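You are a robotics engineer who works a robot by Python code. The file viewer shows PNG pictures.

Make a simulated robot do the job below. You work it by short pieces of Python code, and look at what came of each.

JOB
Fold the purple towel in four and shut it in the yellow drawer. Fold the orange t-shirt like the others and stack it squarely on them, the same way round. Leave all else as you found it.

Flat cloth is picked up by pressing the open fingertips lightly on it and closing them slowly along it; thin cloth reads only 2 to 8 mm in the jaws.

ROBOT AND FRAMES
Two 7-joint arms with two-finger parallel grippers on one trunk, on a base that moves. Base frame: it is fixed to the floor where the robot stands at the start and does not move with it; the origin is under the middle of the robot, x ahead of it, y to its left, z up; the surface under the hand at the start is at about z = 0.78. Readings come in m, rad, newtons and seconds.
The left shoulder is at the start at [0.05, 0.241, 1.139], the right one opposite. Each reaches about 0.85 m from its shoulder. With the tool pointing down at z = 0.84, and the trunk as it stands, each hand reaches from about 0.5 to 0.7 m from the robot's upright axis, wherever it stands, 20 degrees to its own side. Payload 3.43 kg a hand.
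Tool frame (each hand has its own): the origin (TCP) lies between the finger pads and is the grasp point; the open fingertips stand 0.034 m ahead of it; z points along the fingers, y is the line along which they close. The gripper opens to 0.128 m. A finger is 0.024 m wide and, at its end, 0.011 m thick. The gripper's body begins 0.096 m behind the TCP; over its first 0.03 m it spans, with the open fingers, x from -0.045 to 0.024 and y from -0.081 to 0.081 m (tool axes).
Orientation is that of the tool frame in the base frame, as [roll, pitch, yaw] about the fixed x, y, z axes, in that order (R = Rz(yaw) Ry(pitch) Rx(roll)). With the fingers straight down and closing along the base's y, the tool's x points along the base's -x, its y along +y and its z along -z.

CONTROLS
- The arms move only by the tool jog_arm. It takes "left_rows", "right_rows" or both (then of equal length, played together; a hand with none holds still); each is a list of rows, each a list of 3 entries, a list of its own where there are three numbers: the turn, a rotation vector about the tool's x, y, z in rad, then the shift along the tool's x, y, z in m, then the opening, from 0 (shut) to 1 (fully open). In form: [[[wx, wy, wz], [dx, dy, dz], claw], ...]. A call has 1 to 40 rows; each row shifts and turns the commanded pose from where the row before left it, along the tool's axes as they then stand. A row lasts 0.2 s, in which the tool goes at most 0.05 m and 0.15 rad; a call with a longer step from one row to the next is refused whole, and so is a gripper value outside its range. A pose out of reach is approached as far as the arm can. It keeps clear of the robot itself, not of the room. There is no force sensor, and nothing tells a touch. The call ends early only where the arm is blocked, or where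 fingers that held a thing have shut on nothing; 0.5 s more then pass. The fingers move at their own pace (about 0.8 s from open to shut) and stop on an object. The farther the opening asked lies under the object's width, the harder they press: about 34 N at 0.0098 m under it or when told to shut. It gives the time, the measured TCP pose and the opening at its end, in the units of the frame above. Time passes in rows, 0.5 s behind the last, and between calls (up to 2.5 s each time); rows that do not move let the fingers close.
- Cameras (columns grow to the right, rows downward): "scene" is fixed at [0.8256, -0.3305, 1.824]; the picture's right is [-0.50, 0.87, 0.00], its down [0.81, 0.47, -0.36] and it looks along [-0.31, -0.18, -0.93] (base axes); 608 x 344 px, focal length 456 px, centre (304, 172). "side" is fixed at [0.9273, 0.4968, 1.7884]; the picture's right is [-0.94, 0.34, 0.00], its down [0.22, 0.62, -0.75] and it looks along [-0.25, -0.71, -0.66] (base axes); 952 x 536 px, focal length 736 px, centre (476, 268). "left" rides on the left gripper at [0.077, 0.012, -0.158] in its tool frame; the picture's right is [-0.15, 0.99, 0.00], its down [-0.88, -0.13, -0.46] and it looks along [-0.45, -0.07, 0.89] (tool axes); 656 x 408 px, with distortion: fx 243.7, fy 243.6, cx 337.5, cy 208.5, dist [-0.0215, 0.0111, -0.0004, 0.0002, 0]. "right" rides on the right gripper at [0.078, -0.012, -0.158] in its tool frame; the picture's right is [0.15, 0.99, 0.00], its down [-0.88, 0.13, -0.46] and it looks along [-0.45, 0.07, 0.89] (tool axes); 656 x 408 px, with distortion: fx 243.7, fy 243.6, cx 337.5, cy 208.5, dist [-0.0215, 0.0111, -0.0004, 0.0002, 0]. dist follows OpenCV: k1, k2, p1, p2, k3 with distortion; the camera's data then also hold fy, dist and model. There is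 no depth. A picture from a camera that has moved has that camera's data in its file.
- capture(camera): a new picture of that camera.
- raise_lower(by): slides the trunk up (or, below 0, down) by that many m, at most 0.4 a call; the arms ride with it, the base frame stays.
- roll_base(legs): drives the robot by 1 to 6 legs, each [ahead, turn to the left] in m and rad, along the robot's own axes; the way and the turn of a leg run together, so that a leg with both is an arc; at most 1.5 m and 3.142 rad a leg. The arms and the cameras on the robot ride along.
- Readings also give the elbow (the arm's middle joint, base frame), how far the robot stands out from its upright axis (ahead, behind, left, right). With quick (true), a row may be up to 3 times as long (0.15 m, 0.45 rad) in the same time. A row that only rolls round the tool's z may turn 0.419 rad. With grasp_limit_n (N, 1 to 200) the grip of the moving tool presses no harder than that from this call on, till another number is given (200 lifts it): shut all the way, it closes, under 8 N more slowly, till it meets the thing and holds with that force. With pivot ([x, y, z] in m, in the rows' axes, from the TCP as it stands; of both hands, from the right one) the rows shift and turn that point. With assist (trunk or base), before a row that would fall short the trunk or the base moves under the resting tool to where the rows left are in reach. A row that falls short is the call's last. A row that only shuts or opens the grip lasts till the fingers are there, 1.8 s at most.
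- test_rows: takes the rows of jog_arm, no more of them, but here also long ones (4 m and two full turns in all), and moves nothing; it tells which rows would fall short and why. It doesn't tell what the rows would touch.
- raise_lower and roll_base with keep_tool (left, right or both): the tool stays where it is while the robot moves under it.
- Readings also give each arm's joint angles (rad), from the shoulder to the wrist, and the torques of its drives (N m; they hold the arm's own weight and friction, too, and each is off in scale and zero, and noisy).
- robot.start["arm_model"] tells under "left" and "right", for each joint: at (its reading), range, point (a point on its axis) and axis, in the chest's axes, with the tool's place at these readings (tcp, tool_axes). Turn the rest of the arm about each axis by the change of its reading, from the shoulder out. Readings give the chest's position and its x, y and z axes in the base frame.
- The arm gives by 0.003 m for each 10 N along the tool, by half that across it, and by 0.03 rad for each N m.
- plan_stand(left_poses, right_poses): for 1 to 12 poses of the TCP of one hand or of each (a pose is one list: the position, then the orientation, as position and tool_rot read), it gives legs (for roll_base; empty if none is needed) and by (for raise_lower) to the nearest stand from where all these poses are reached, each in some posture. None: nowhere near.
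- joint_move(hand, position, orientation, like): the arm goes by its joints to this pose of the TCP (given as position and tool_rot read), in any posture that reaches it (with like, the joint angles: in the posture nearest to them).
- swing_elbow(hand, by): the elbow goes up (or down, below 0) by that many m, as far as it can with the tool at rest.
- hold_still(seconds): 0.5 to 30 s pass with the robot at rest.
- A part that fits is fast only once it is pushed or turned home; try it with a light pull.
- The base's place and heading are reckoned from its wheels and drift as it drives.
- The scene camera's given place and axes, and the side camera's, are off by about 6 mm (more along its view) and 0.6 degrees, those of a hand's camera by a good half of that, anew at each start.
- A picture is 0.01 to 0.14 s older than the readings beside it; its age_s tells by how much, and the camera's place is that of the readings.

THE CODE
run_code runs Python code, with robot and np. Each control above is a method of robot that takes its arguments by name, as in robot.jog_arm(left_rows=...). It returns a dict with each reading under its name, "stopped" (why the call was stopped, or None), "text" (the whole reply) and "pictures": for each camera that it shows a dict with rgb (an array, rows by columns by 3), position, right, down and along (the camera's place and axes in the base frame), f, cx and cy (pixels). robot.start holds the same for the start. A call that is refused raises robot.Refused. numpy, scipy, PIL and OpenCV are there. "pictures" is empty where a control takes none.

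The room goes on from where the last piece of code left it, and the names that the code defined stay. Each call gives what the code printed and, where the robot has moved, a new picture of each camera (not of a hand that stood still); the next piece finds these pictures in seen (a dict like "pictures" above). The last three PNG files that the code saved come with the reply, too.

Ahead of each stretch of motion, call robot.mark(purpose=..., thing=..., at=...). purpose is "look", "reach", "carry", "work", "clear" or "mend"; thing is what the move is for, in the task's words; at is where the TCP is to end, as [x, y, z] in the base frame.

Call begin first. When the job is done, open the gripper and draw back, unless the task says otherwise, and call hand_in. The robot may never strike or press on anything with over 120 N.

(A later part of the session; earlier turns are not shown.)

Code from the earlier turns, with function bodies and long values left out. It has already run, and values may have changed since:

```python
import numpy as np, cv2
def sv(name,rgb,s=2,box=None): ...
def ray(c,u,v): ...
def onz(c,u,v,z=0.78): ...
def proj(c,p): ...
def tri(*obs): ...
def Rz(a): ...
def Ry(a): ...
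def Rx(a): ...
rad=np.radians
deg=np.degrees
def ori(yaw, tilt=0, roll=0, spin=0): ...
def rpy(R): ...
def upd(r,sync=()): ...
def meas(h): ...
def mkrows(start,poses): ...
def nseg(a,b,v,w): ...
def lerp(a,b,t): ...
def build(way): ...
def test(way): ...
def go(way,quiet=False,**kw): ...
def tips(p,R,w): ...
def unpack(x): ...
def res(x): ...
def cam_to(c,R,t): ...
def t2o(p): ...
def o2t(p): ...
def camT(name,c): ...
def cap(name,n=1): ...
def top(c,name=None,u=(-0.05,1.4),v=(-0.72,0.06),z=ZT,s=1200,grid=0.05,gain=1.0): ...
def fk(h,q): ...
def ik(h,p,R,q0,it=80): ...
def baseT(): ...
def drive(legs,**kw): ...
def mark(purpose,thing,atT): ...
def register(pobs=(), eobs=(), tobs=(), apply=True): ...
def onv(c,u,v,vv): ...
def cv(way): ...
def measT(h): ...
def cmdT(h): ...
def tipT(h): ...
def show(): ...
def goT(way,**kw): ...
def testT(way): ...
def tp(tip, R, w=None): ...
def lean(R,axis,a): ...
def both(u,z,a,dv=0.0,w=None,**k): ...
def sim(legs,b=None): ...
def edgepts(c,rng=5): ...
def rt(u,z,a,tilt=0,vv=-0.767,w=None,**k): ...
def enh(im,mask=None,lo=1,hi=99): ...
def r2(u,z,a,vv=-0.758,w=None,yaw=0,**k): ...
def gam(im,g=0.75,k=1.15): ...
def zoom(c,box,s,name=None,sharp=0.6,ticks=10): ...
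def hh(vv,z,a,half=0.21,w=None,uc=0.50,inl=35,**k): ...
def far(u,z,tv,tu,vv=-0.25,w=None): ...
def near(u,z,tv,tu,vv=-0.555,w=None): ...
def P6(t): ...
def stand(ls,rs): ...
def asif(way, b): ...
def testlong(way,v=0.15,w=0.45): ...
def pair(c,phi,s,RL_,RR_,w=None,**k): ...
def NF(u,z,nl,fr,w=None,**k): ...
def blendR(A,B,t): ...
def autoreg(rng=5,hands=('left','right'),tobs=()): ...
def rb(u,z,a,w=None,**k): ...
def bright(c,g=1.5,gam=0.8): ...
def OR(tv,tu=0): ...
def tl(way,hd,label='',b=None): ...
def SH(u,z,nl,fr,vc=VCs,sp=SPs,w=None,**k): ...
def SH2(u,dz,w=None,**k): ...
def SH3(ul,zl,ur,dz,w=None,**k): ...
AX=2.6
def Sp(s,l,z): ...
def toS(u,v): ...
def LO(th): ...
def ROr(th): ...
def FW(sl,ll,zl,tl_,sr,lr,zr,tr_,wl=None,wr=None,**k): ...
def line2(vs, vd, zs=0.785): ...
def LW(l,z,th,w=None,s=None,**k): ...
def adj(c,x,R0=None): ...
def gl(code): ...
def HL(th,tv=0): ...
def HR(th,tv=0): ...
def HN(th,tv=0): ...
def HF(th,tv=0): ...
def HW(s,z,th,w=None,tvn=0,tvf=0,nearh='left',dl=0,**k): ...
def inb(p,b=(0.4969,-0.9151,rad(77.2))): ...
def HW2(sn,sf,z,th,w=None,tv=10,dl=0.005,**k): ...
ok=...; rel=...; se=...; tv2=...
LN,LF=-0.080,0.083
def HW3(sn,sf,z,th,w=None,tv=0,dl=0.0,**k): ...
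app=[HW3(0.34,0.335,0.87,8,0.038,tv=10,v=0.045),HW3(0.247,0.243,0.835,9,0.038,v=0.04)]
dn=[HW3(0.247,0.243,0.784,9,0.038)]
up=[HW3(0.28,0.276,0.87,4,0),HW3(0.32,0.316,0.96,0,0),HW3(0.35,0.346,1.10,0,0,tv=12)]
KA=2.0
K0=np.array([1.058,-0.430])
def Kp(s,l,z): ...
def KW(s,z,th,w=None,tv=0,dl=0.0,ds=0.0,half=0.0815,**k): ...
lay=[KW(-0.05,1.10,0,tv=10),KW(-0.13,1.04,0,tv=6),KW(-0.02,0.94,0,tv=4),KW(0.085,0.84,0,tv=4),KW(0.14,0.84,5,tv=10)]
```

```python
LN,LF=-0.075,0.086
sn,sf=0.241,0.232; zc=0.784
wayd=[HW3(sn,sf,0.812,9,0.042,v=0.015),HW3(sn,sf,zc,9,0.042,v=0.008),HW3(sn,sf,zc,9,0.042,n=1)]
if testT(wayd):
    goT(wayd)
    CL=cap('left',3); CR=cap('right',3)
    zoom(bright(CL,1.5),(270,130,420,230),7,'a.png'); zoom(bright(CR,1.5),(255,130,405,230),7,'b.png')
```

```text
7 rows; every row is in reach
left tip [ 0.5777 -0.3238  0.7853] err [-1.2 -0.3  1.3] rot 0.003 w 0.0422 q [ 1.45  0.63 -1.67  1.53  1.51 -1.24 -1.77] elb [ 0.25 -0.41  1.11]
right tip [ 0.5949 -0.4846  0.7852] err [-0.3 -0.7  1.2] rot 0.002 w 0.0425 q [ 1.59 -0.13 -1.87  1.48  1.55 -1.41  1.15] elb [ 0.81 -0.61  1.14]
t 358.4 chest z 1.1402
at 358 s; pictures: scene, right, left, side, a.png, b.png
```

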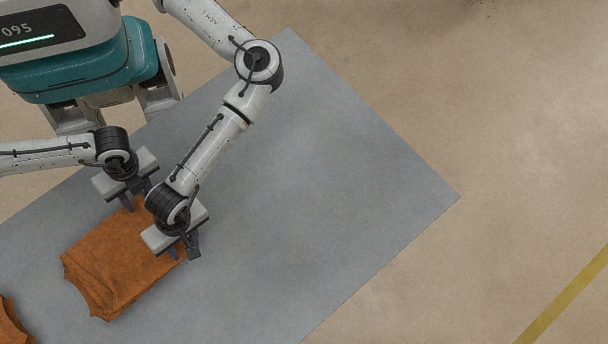

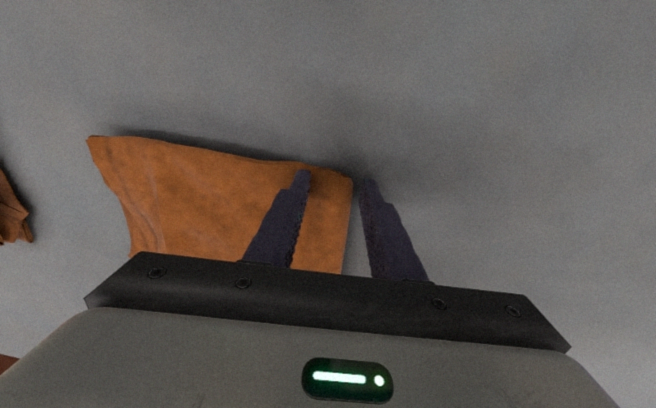

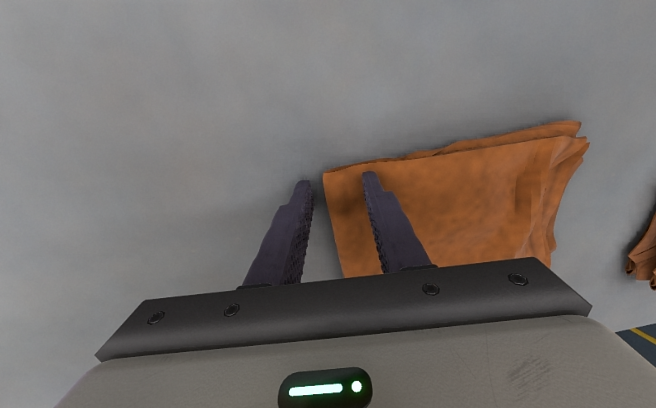

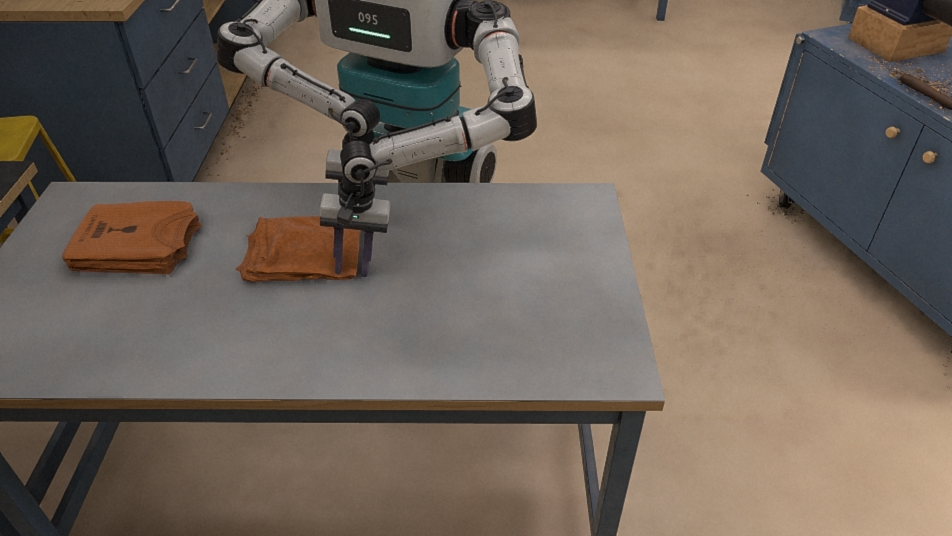

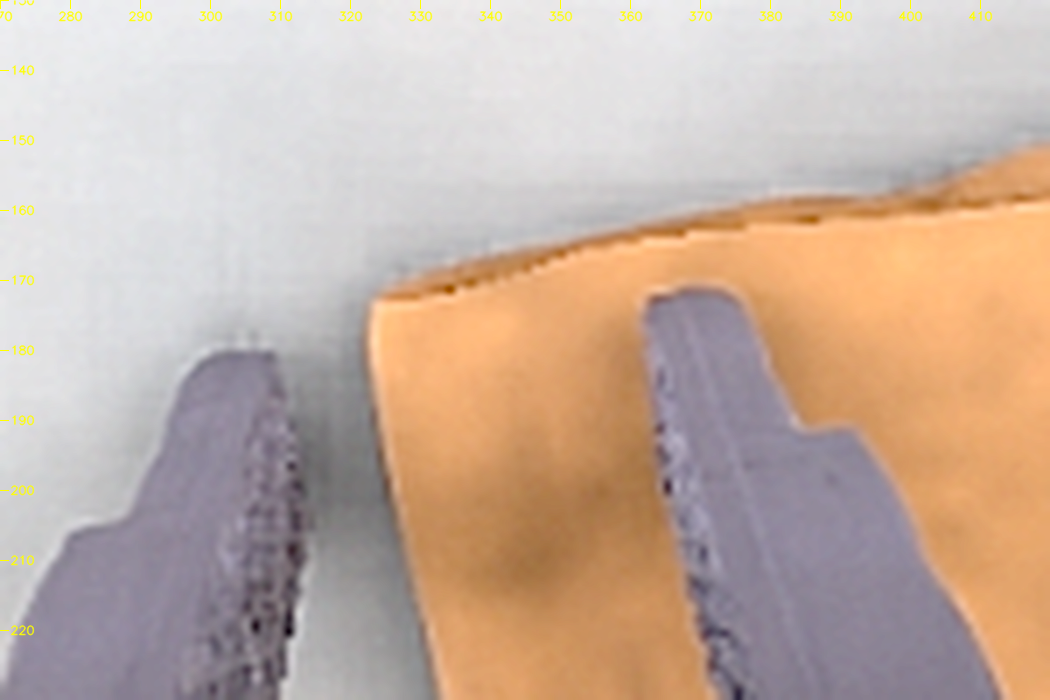

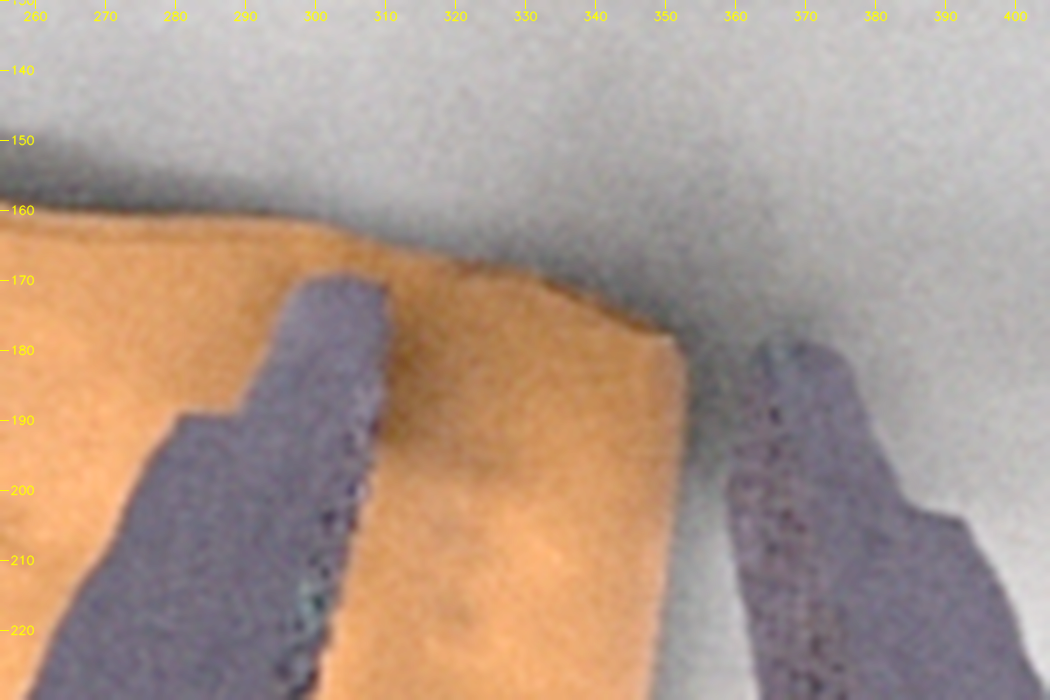

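```python
wayc=[HW3(sn+0.002,sf+0.002,zc,9,0.034,n=1),HW3(sn+0.015,sf+0.016,zc+0.0015,9,0.0,n=4),HW3(sn+0.015,sf+0.016,zc+0.0015,9,0.0,n=1)]
if testT(wayc):
    goT(wayc)
    CL=cap('left',3); CR=cap('right',3); CD=cap('side',3)
    zoom(bright(CL,1.5),(270,130,420,230),7,'a.png'); zoom(bright(CR,1.5),(255,130,405,230),7,'b.png'); zoom(CD,(305,215,385,295),9,'c.png')
```

```text
6 rows; every row is in reach
left tip [ 0.5933 -0.3229  0.7895] err [-1.4 -0.2  4. ] rot 0.004 w 0.0078 q [ 1.45  0.58 -1.66  1.48  1.51 -1.26 -1.77] elb [ 0.27 -0.41  1.11]
right tip [ 0.6077 -0.4835  0.7883] err [-2.4 -0.5  2.8] rot 0.009 w 0.007 q [ 1.6  -0.09 -1.87  1.51  1.54 -1.41  1.14] elb [ 0.82 -0.62  1.14]
t 359.7 chest z 1.1401
at 360 s; pictures: scene, right, left, side, a.png, b.png, c.png
```

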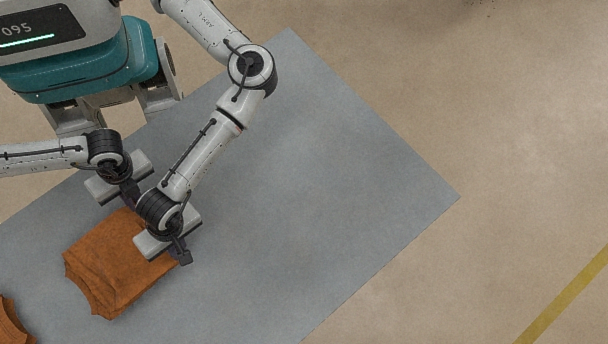

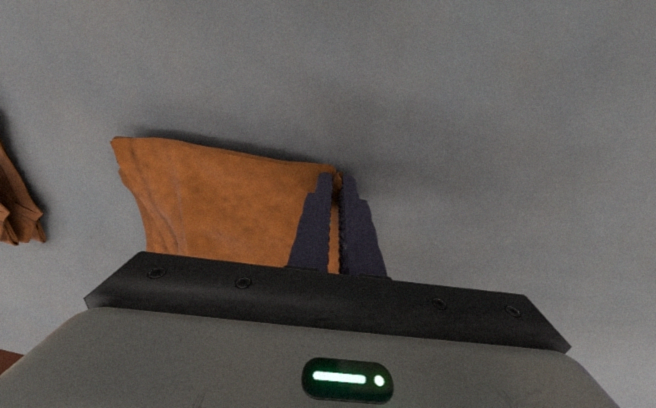

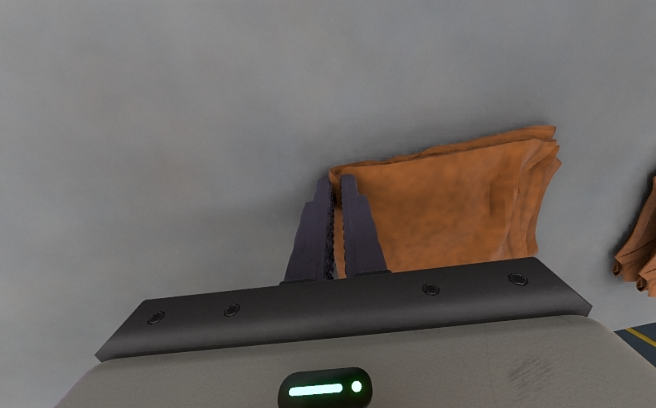

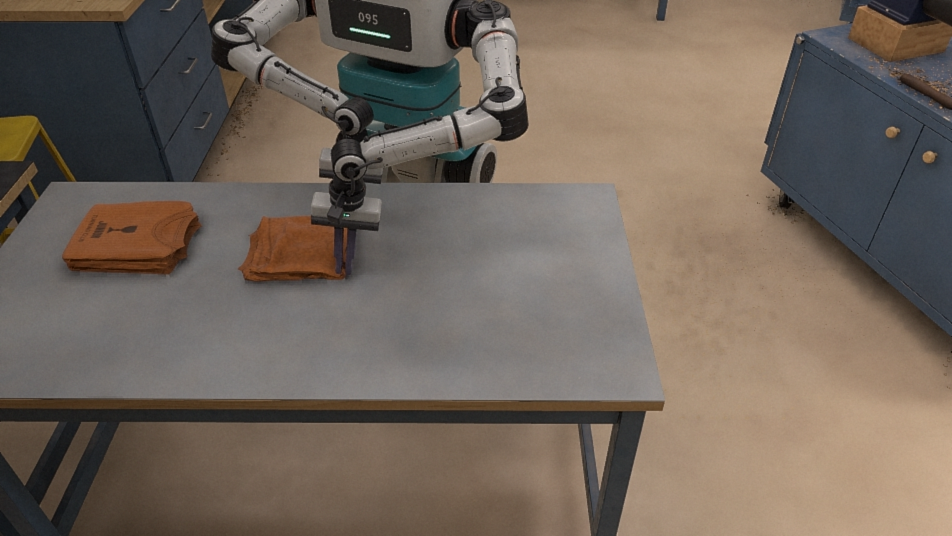

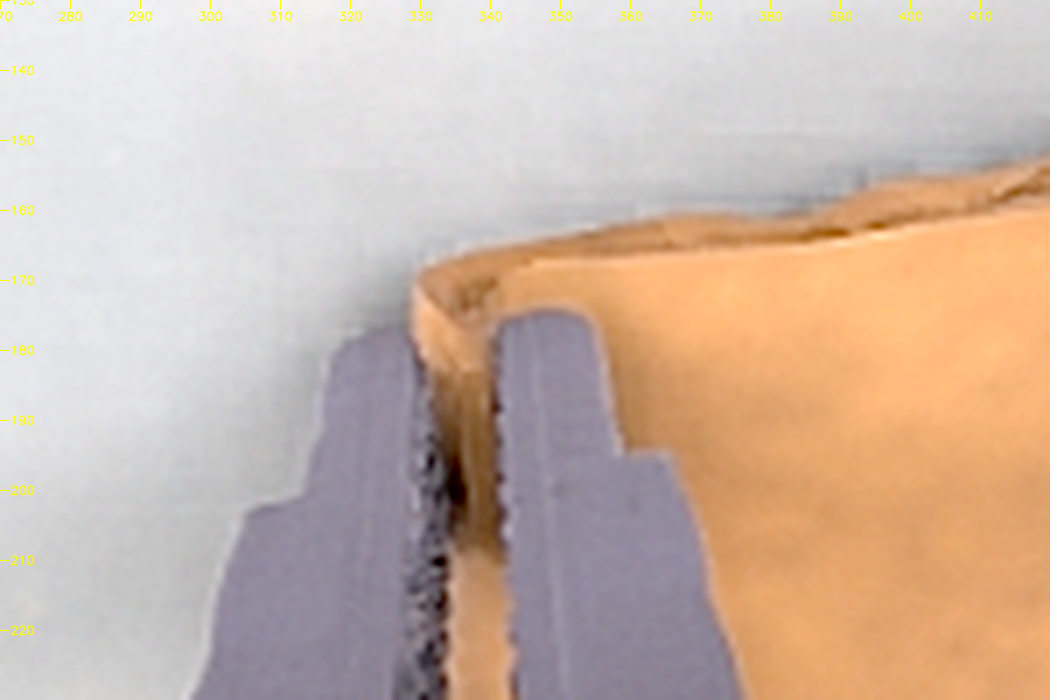

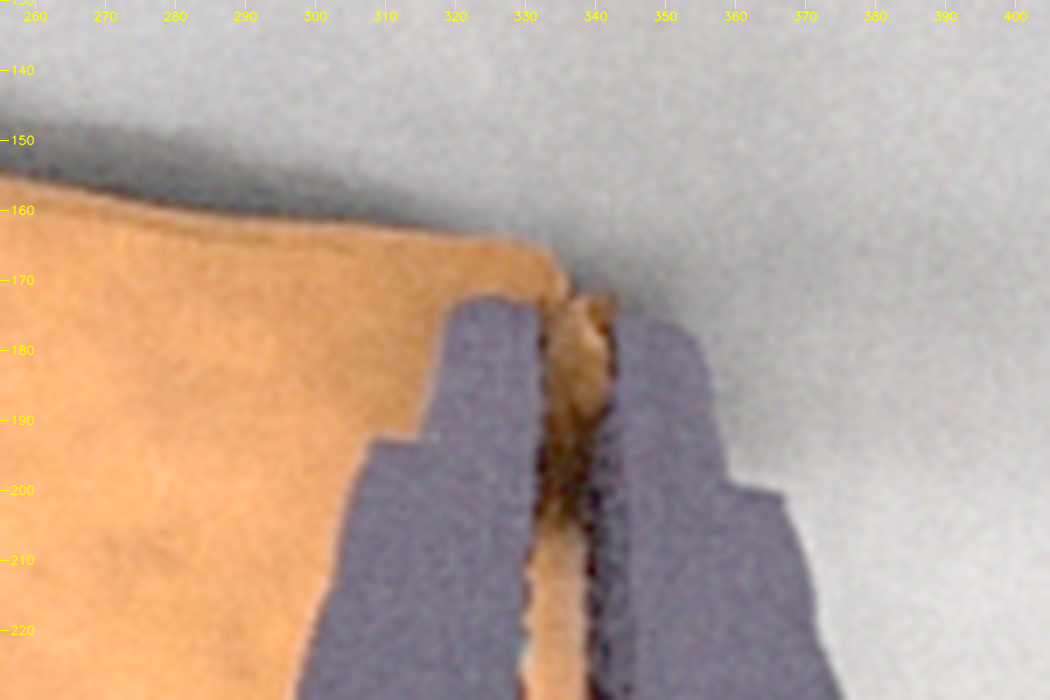

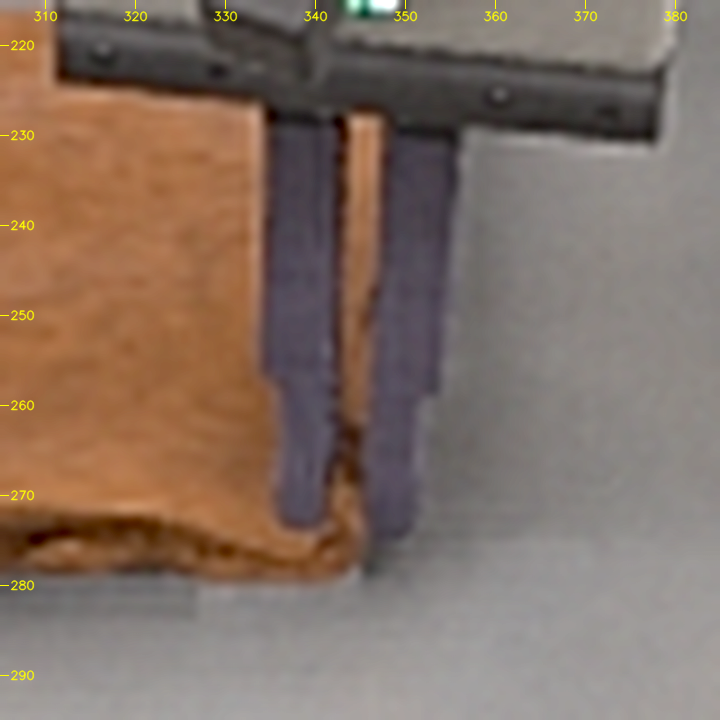

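```python
def HW4(s,z,th,tv=0,**k): return HW3(s+0.004,s-0.004,z,th,None,tv,**k)
up=[HW4(0.256,0.81,8,v=0.012),HW4(0.275,0.87,5,v=0.025),HW4(0.32,0.95,2,tv=2,v=0.03),HW4(0.35,1.02,0,tv=5,v=0.03),HW4(0.35,1.09,0,tv=8,v=0.03)]
if testT(up):
    mark('carry','orange t-shirt',Kp(0.09,0,0.87))
    goT(up)
    CL=cap('left',1); CR=cap('right',1); CD=cap('side',1); CS=cap('scene',1)
    zoom(CD,(200,80,380,280),5,'a.png',ticks=20); zoom(bright(CS,1.3),(0,150,220,344),5,'b.png',ticks=20)
```

```text
16 rows; every row is in reach
left tip [ 0.6921 -0.3189  1.0914] err [-0.7 -0.4 -0.2] rot 0.004 w 0.0067 q [ 1.96  0.01 -1.51  0.78  1.68 -1.85 -1.89] elb [ 0.43 -0.47  1.26]
right tip [ 0.7076 -0.4791  1.0917] err [-0.5 -0.   0.1] rot 0.007 w 0.007 q [ 2.04  0.34 -1.46  1.58  1.92 -1.73  0.84] elb [ 0.92 -0.71  1.28]
t 363.4 chest z 1.1412
at 364 s; pictures: scene, right, left, side, a.png, b.png
```

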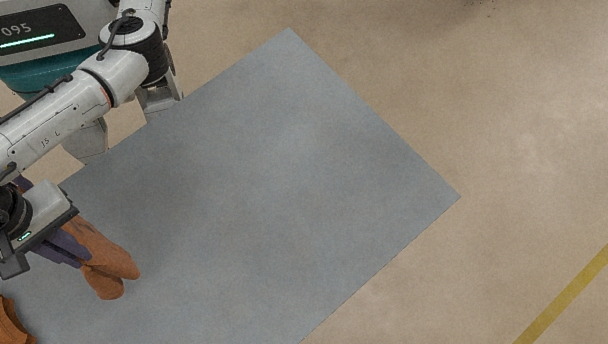

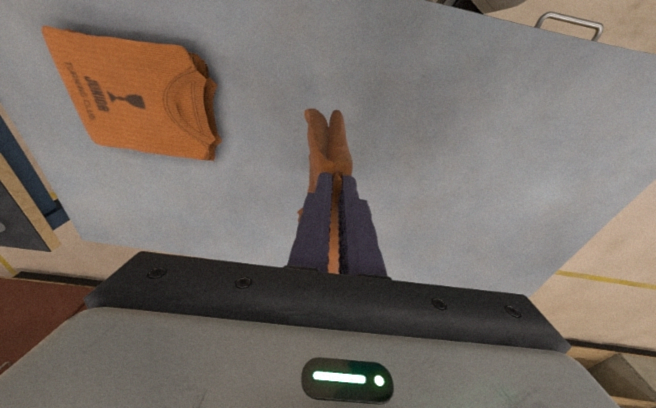

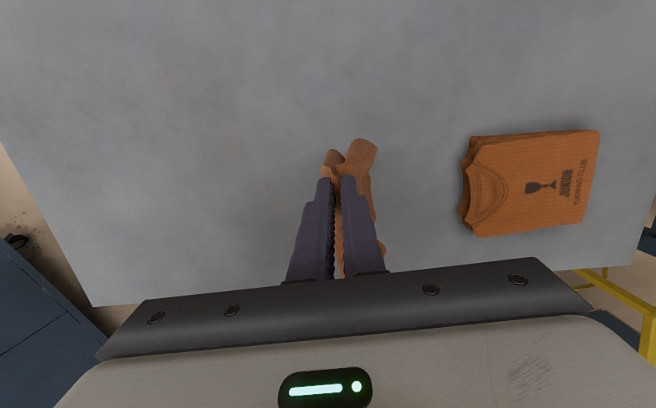

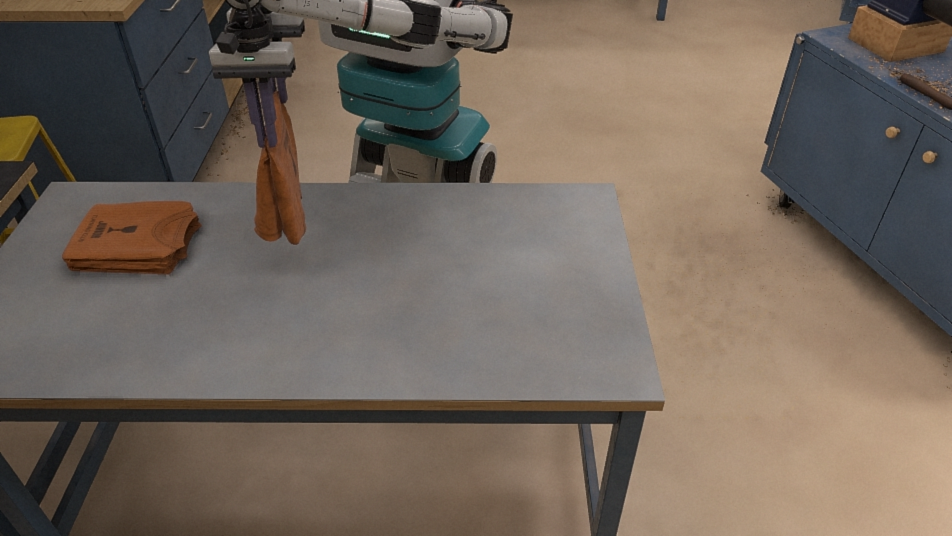

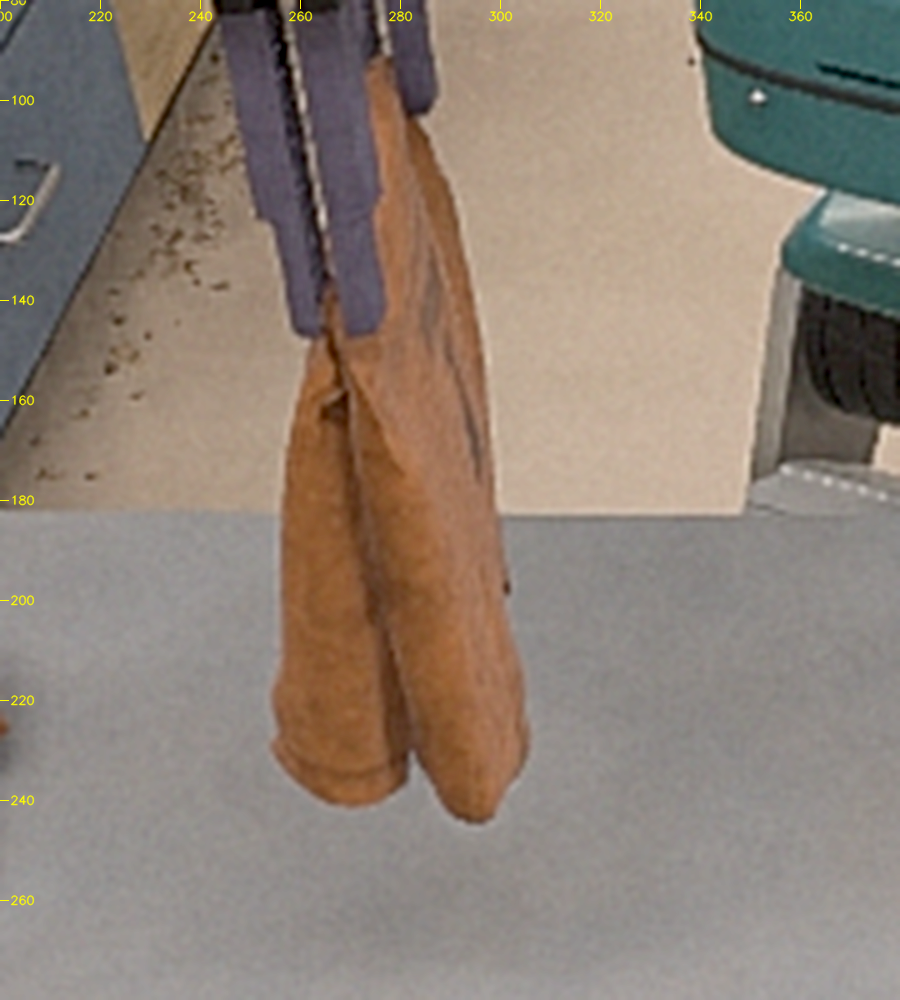

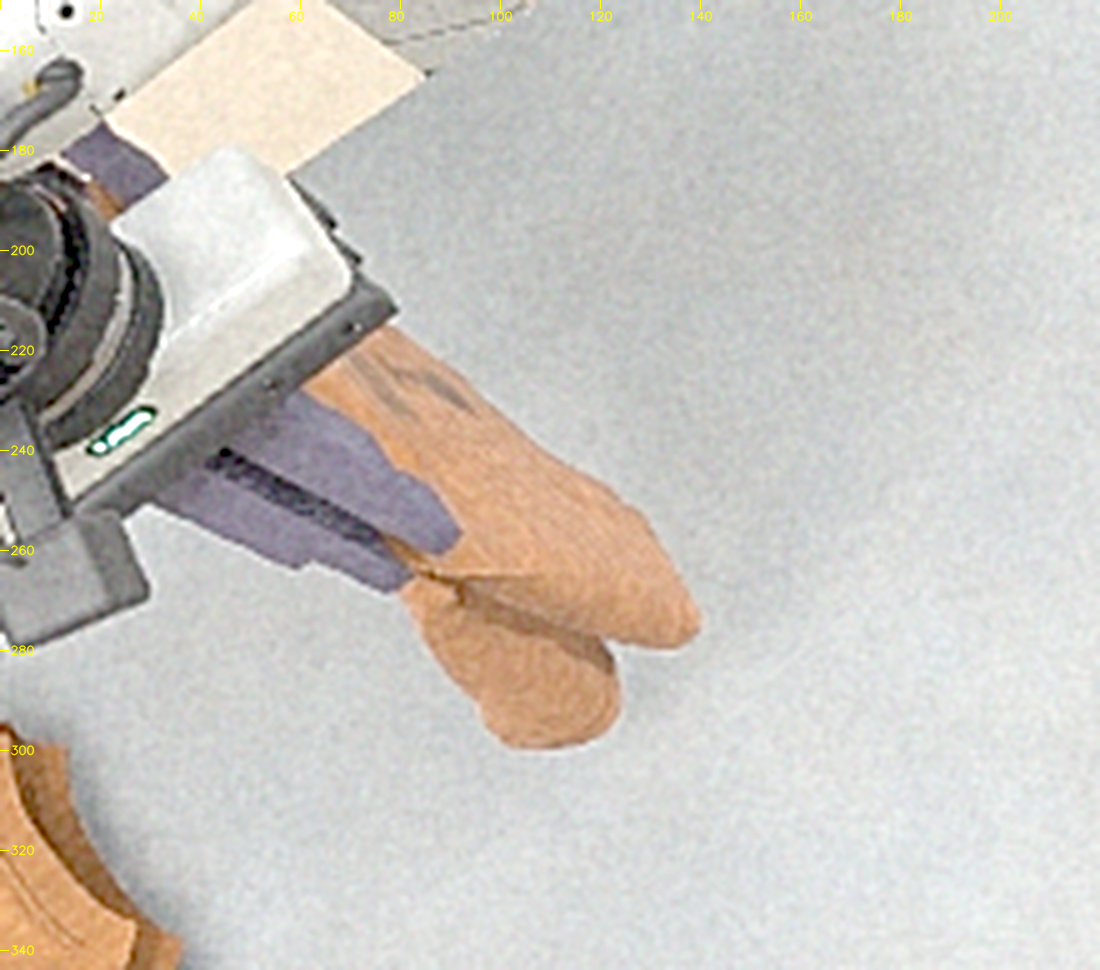

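```python
b0=baseT()
def path(legs,b=None):
    x,y,h=b or b0; out=[]
    for d,t in legs:
        for i in range(30):
            h2=h+rad(t)/60; x+=d/30*np.cos(h2); y+=d/30*np.sin(h2); h+=rad(t)/30; out.append((x,y,h))
    return np.array(out)
body=np.array([[0.06,0.195],[-0.14,0.195],[0.14,0.11],[0.14,-0.11],[0.06,-0.195],[-0.2,0.15]])
def clear(P_):
    vm=-9; hm=9
    for x,y,h in P_:
        Q=np.array([[np.cos(h),-np.sin(h)],[np.sin(h),np.cos(h)]]); q=body@Q.T+[x,y]
        vm=max(vm,q[:,1].max())
        hm=min(hm,np.hypot(np.clip(np.abs(q[:,0]-0.307)-0.045,0,9),np.clip(-0.70-q[:,1],0,9)).min())
    return round(-0.658-vm,3),round(hm,3)
from scipy.optimize import fsolve
for l1 in ([-0.16,-35],[-0.18,-45],[-0.20,-55]):
    def res_(x): 
        P_=path([l1,[x[0],x[1]],[x[2],70-deg(b0[2])-l1[1]-x[1]]]); return [P_[-1,0]-0.925,P_[-1,1]+0.895,x[2]-0.16]
    x=fsolve(res_,[0.4,-30,0.16]); legs=[l1,[x[0],x[1]],[x[2],70-deg(b0[2])-l1[1]-x[1]]]
    P_=path(legs); print(np.round(legs,3).tolist(),clear(P_[10:]),clear(P_[:10]),np.round(P_[:,1].min(),3))
```

```text
[[-0.16, -35.0], [0.416, -53.473], [0.16, 92.451]] (np.float64(0.051), np.float64(0.05)) (np.float64(0.038), np.float64(0.032)) -0.983
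[[-0.18, -45.0], [0.432, -35.851], [0.16, 84.829]] (np.float64(0.068), np.float64(0.048)) (np.float64(0.038), np.float64(0.032)) -0.985
[[-0.2, -55.0], [0.453, -18.742], [0.16, 77.72]] (np.float64(0.068), np.float64(0.047)) (np.float64(0.039), np.float64(0.032)) -0.985
at 364 s; pictures: none, as the robot has not moved
```

```python
mark('carry','orange t-shirt',Kp(0.09,0,0.87))
drive([[-0.2,rad(-55)],[0.453,rad(-18.7)],[0.16,rad(77.7)]])
show()
CL=cap('left',2); CR=cap('right',2); CD=cap('side',2)
top(CL,'a.png',u=(0.6,1.45),v=(-0.75,0.05),z=0.781,s=1100,grid=0.05)
top(CR,'b.png',u=(0.6,1.45),v=(-0.75,0.05),z=0.781,s=1100,grid=0.05)
for h in ('left','right'): print(h,np.round(proj(CD,np.array(tipT(h))),1))
zoom(CD,(0,40,220,300),4,'c.png',ticks=20)
```

```text
base in T [ 0.921  -0.8882] 69.17 t 372.9
left tip [ 1.0836 -0.3311  1.0911] err [0. 0. 0.] rot 0.0 w 0.0067 q [ 1.96  0.01 -1.51  0.79  1.67 -1.85 -1.88] elb [ 0.83 -0.49  1.26]
right tip [ 1.1092 -0.4904  1.0912] err [0. 0. 0.] rot 0.0 w 0.0067 q [ 2.03  0.34 -1.45  1.58  1.92 -1.73  0.84] elb [ 1.34 -0.7   1.28]
t 372.9 chest z 1.1412
left [[ 54.1 141.4]]
right [[76.8 98.7]]
at 375 s; pictures: scene, right, left, side, a.png, b.png, c.png
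```

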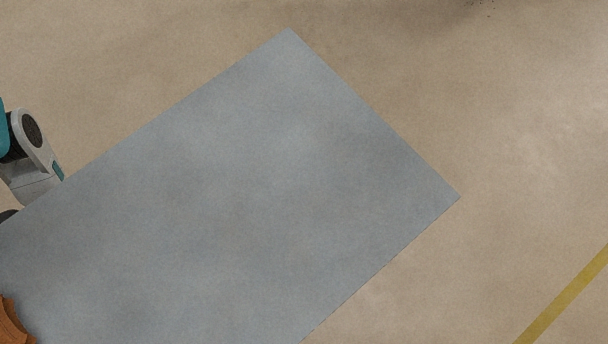

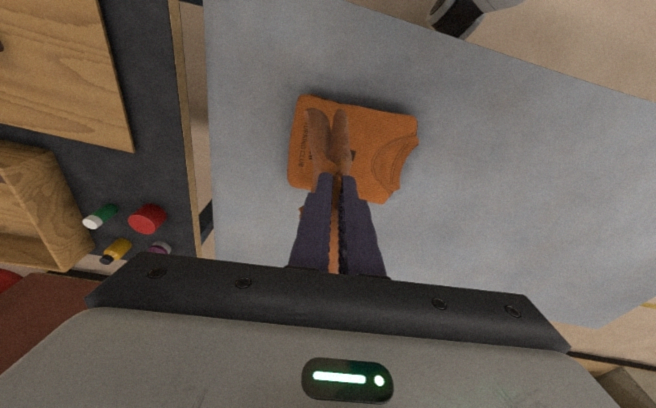

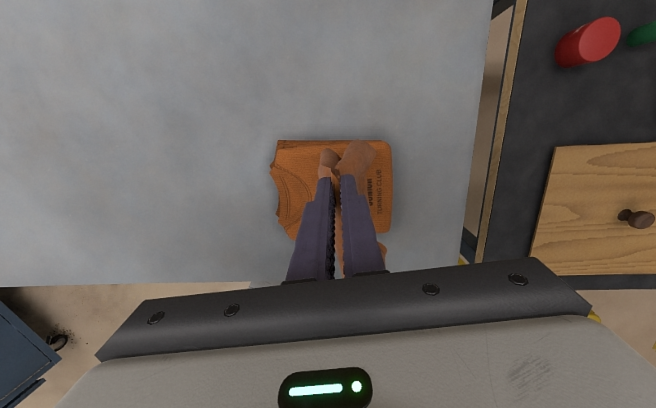

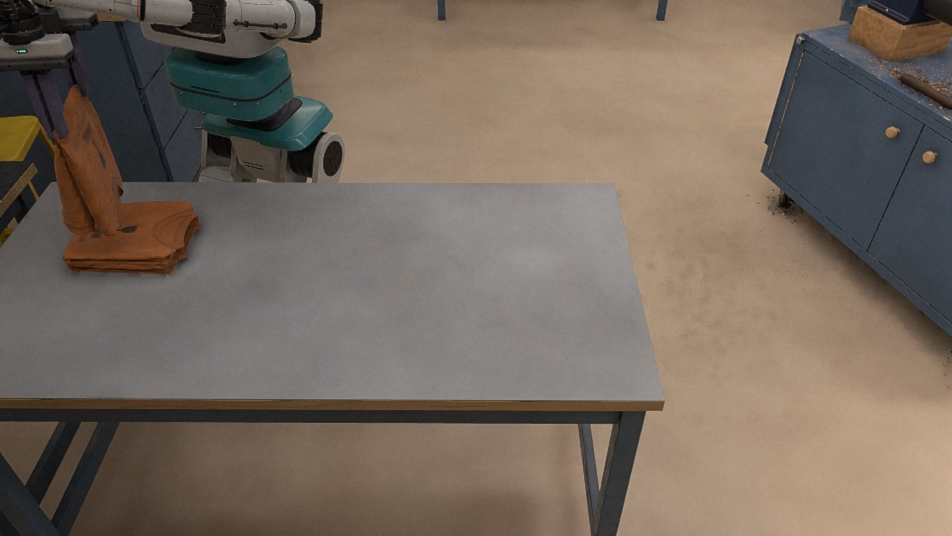

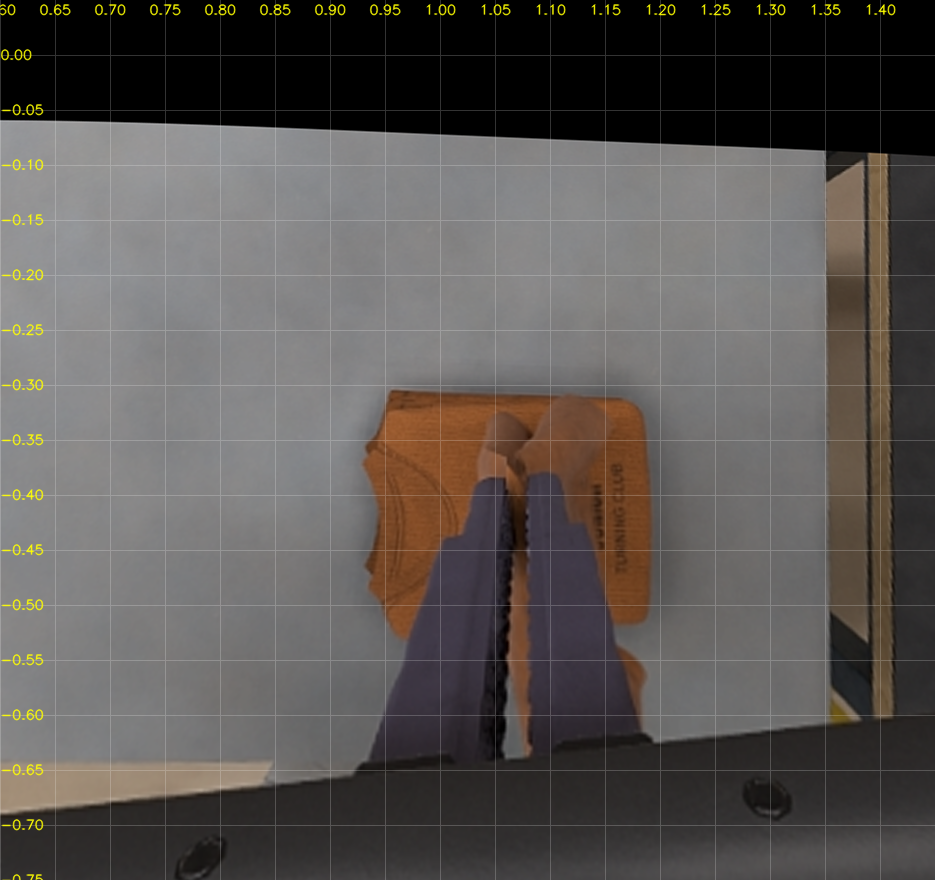

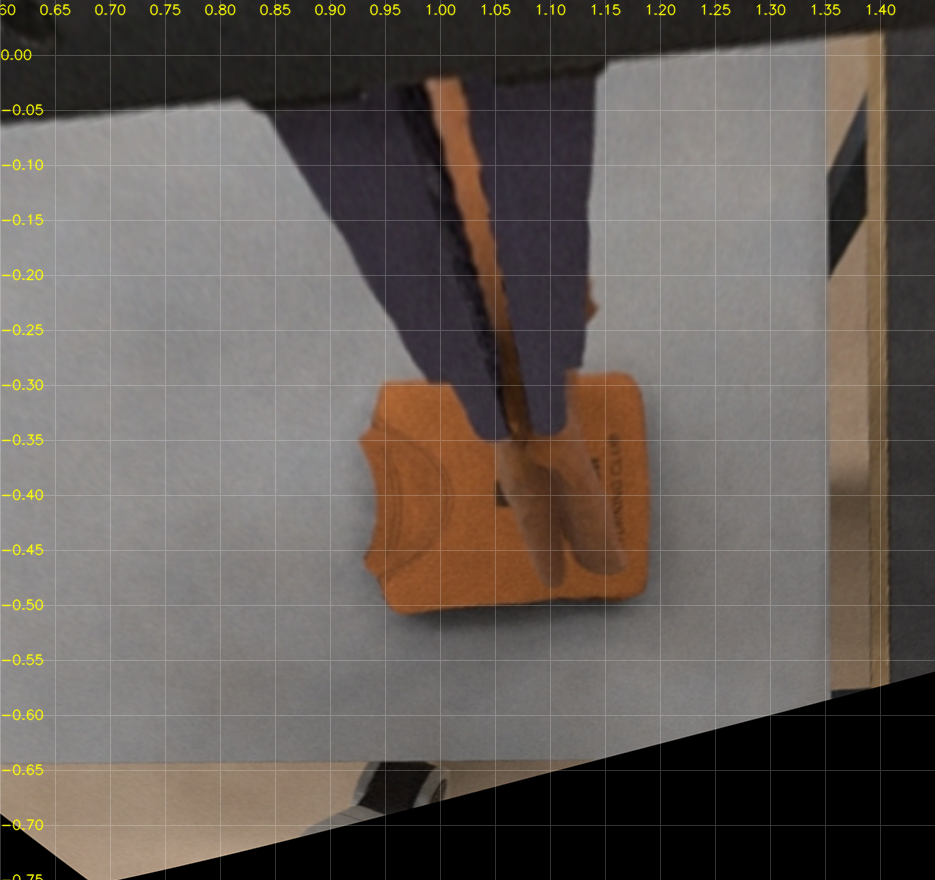

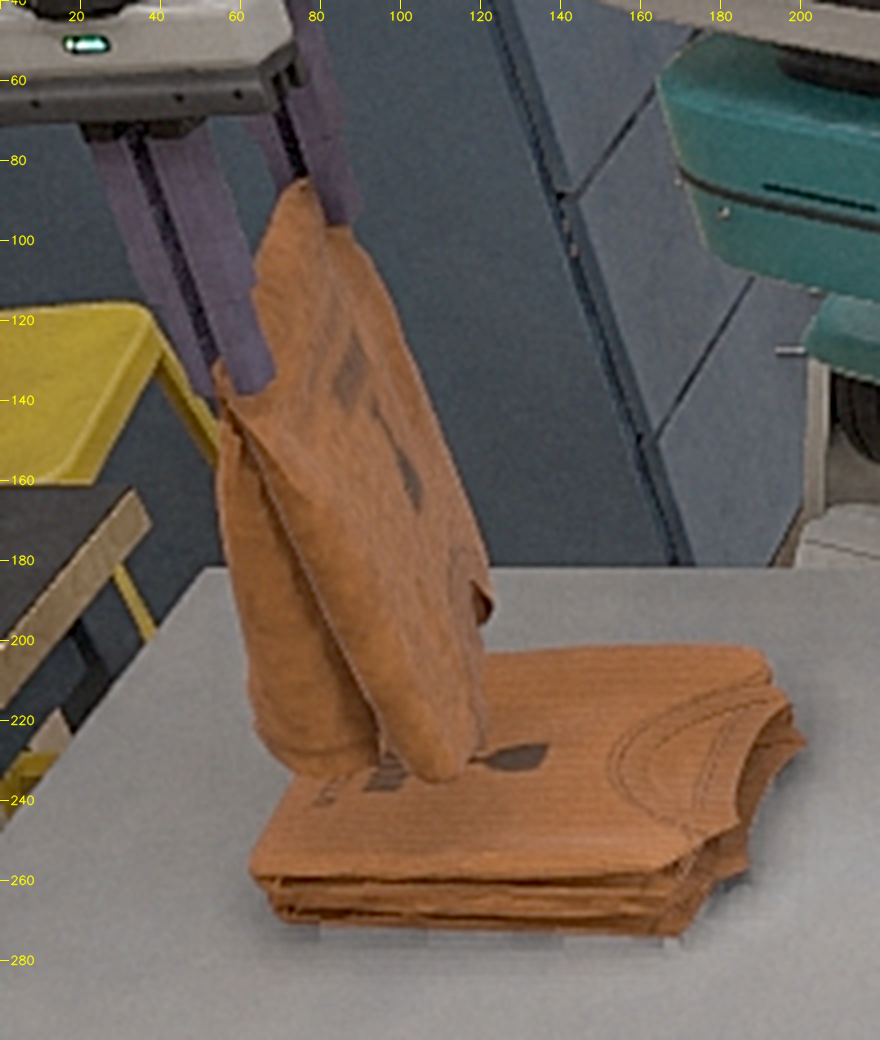

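```python
autoreg(12); autoreg(4)
show()
CL=cap('left',4); CR=cap('right',4); CD=cap('side',4); CS=cap('scene',2)
for h in ('left','right'): print(h,np.round(proj(CD,np.array(tipT(h))),1))
top(bright(CL,1.2),'a.png',u=(0.88,1.24),v=(-0.60,-0.26),z=0.815,s=2800,grid=0.02)
top(bright(CR,1.3),'b.png',u=(0.88,1.24),v=(-0.60,-0.26),z=0.815,s=2800,grid=0.02)
zoom(bright(CR,1.4),(285,95,400,230),7,'c.png')
```

```text
reg {'BC': 48, 'CE': 101, 'AE': 21} shift [-0.0045 -0.015 ] -0.68 base [ 0.9165 -0.9032] 68.5 []
reg {'BC': 52, 'CE': 102, 'AE': 8} shift [ 0.0006 -0.0013] 0.14 base [ 0.9171 -0.9045] 68.64 []
left tip [ 1.0849 -0.3489  1.0911] err [0. 0. 0.] rot 0.0 w 0.0067 q [ 1.96  0.01 -1.51  0.79  1.67 -1.85 -1.88] elb [ 0.83 -0.51  1.26]
right tip [ 1.109  -0.5084  1.0912] err [0. 0. 0.] rot 0.0 w 0.0067 q [ 2.03  0.34 -1.45  1.58  1.92 -1.73  0.84] elb [ 1.34 -0.72  1.28]
t 372.9 chest z 1.1412
left [[ 57.7 136.3]]
right [[80.7 94.3]]
at 375 s; pictures: a.png, b.png, c.png
```

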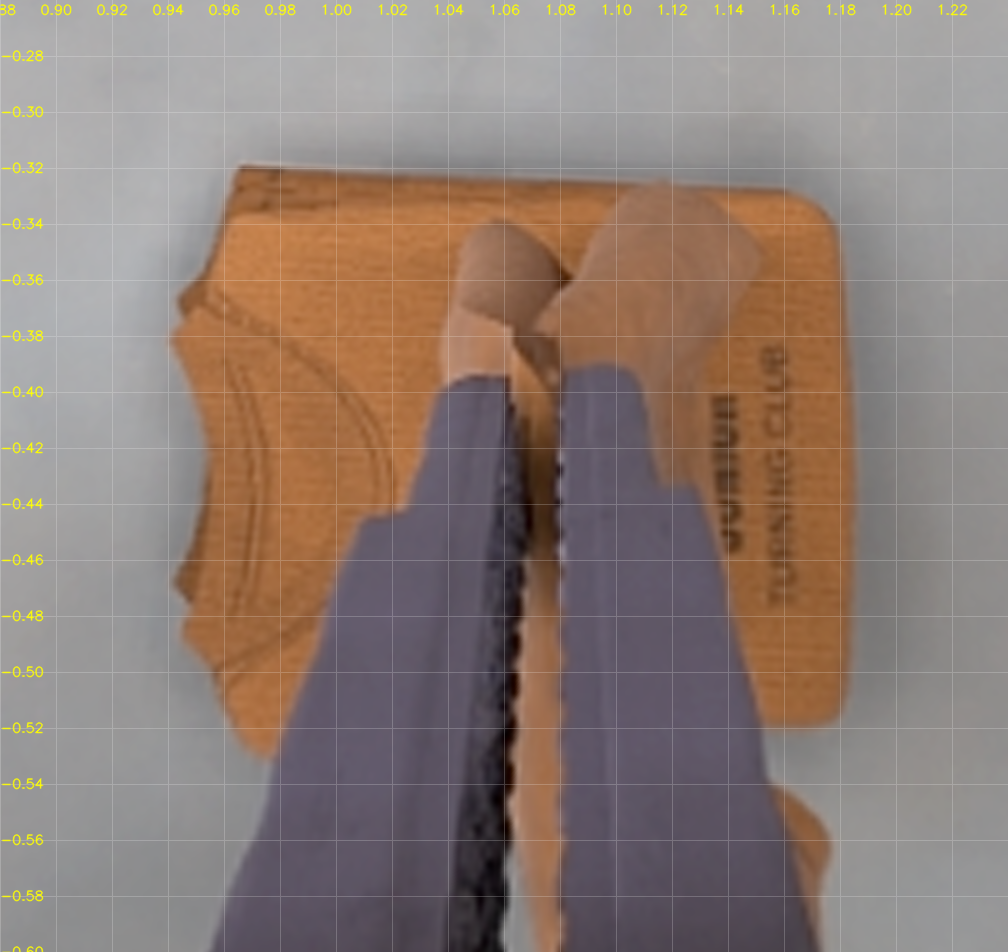

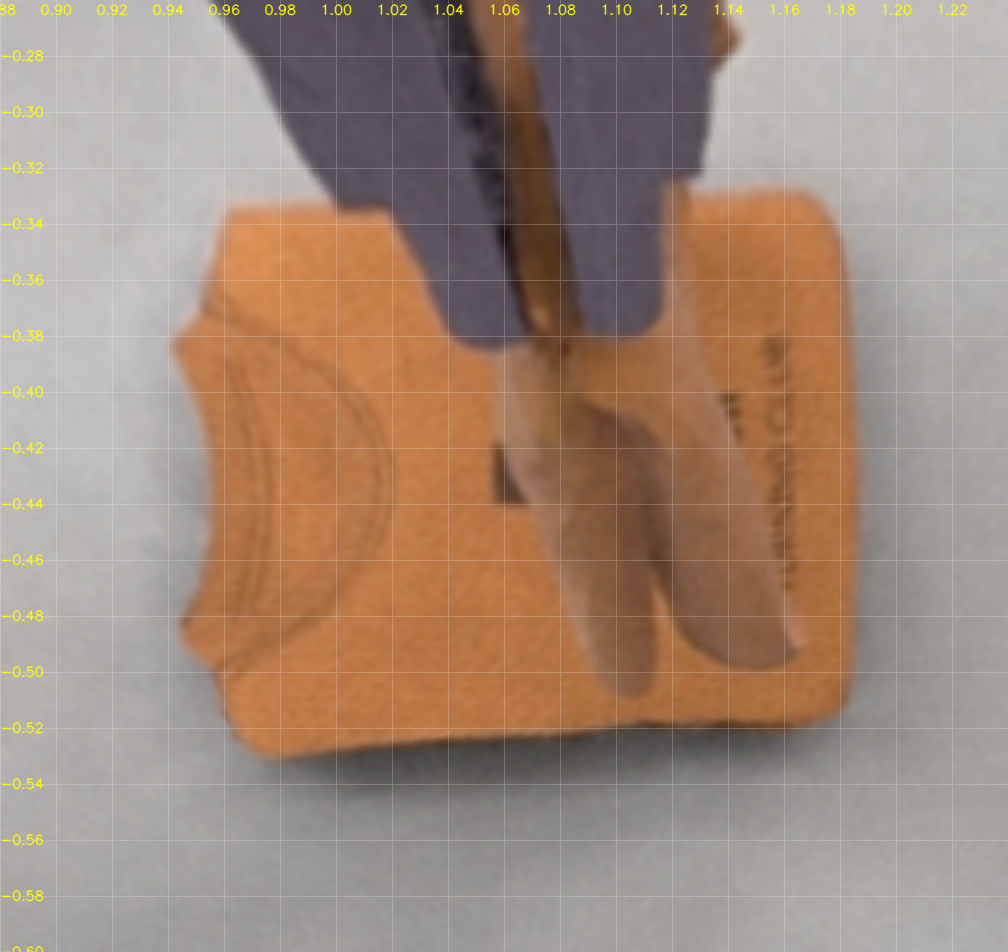

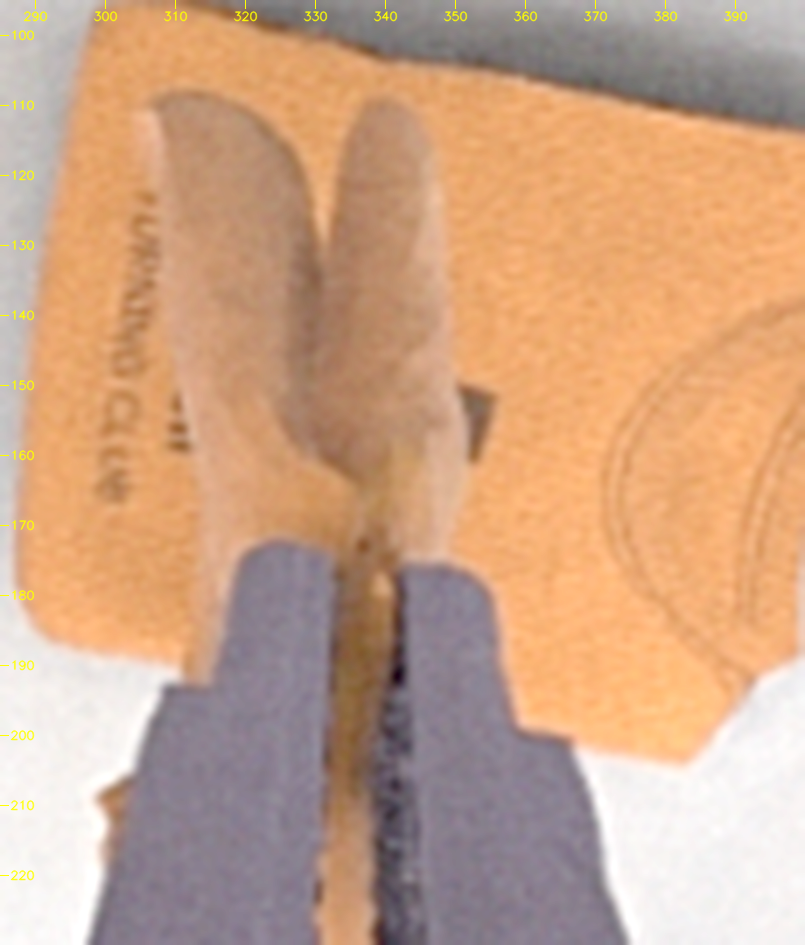

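```python
print('far shoulder corner',tri((CL,331,150),(CD,110,235)))
print('far hem',tri((CL,360,140),(CD,80,234)),tri((CL,377,149),(CD,66,226)))
def onplane(c,x,y,z): return np.round(onz(c,x,y,z),3)
for z_ in (0.865,0.88): print(z_,'near shoulder',onplane(CR,340,109,z_),'near hem',onplane(CR,312,108,z_),onplane(CR,305,111,z_),'far hem via right',onplane(CR,298,209,z_),'near hem via left',onplane(CL,386,250,z_))
print('near collar tip',[ (v_,np.round(onv(CD,123,193,v_),3)) for v_ in (-0.49,-0.50,-0.51)])
print('far collar tip',[ (v_,np.round(onv(CD,121,226,v_),3)) for v_ in (-0.38,-0.39)])
zoom(bright(CD,1.1,0.9),(50,160,140,250),10,'a.png')
zoom(bright(CL,1.4),(300,125,410,290),6,'b.png')
```

```text
far shoulder corner (array([ 1.0637, -0.3396,  0.8686]), [0.004841947128272815, 0.004841947128273112])
far hem (array([ 1.112 , -0.324 ,  0.8839]), [0.004638714645901787, 0.004638714645901482]) (array([ 1.1396, -0.3372,  0.8944]), [0.002777936031460988, 0.002777936031460915])
0.865 near shoulder [ 1.11  -0.52   0.865] near hem [ 1.153 -0.51   0.865] [ 1.163 -0.503  0.865] far hem via right [ 1.144 -0.31   0.865] near hem via left [ 1.165 -0.533  0.865]
0.88 near shoulder [ 1.11  -0.523  0.88 ] near hem [ 1.152 -0.514  0.88 ] [ 1.162 -0.507  0.88 ] far hem via right [ 1.144 -0.321  0.88 ] near hem via left [ 1.163 -0.525  0.88 ]
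near collar tip [(-0.49, array([ 1.089, -0.49 ,  0.868])), (-0.5, array([ 1.094, -0.5  ,  0.861])), (-0.51, array([ 1.1  , -0.51 ,  0.854]))]
far collar tip [(-0.38, array([ 1.054, -0.38 ,  0.863])), (-0.39, array([ 1.06 , -0.39 ,  0.855]))]
at 375 s; pictures: a.png, b.png
```

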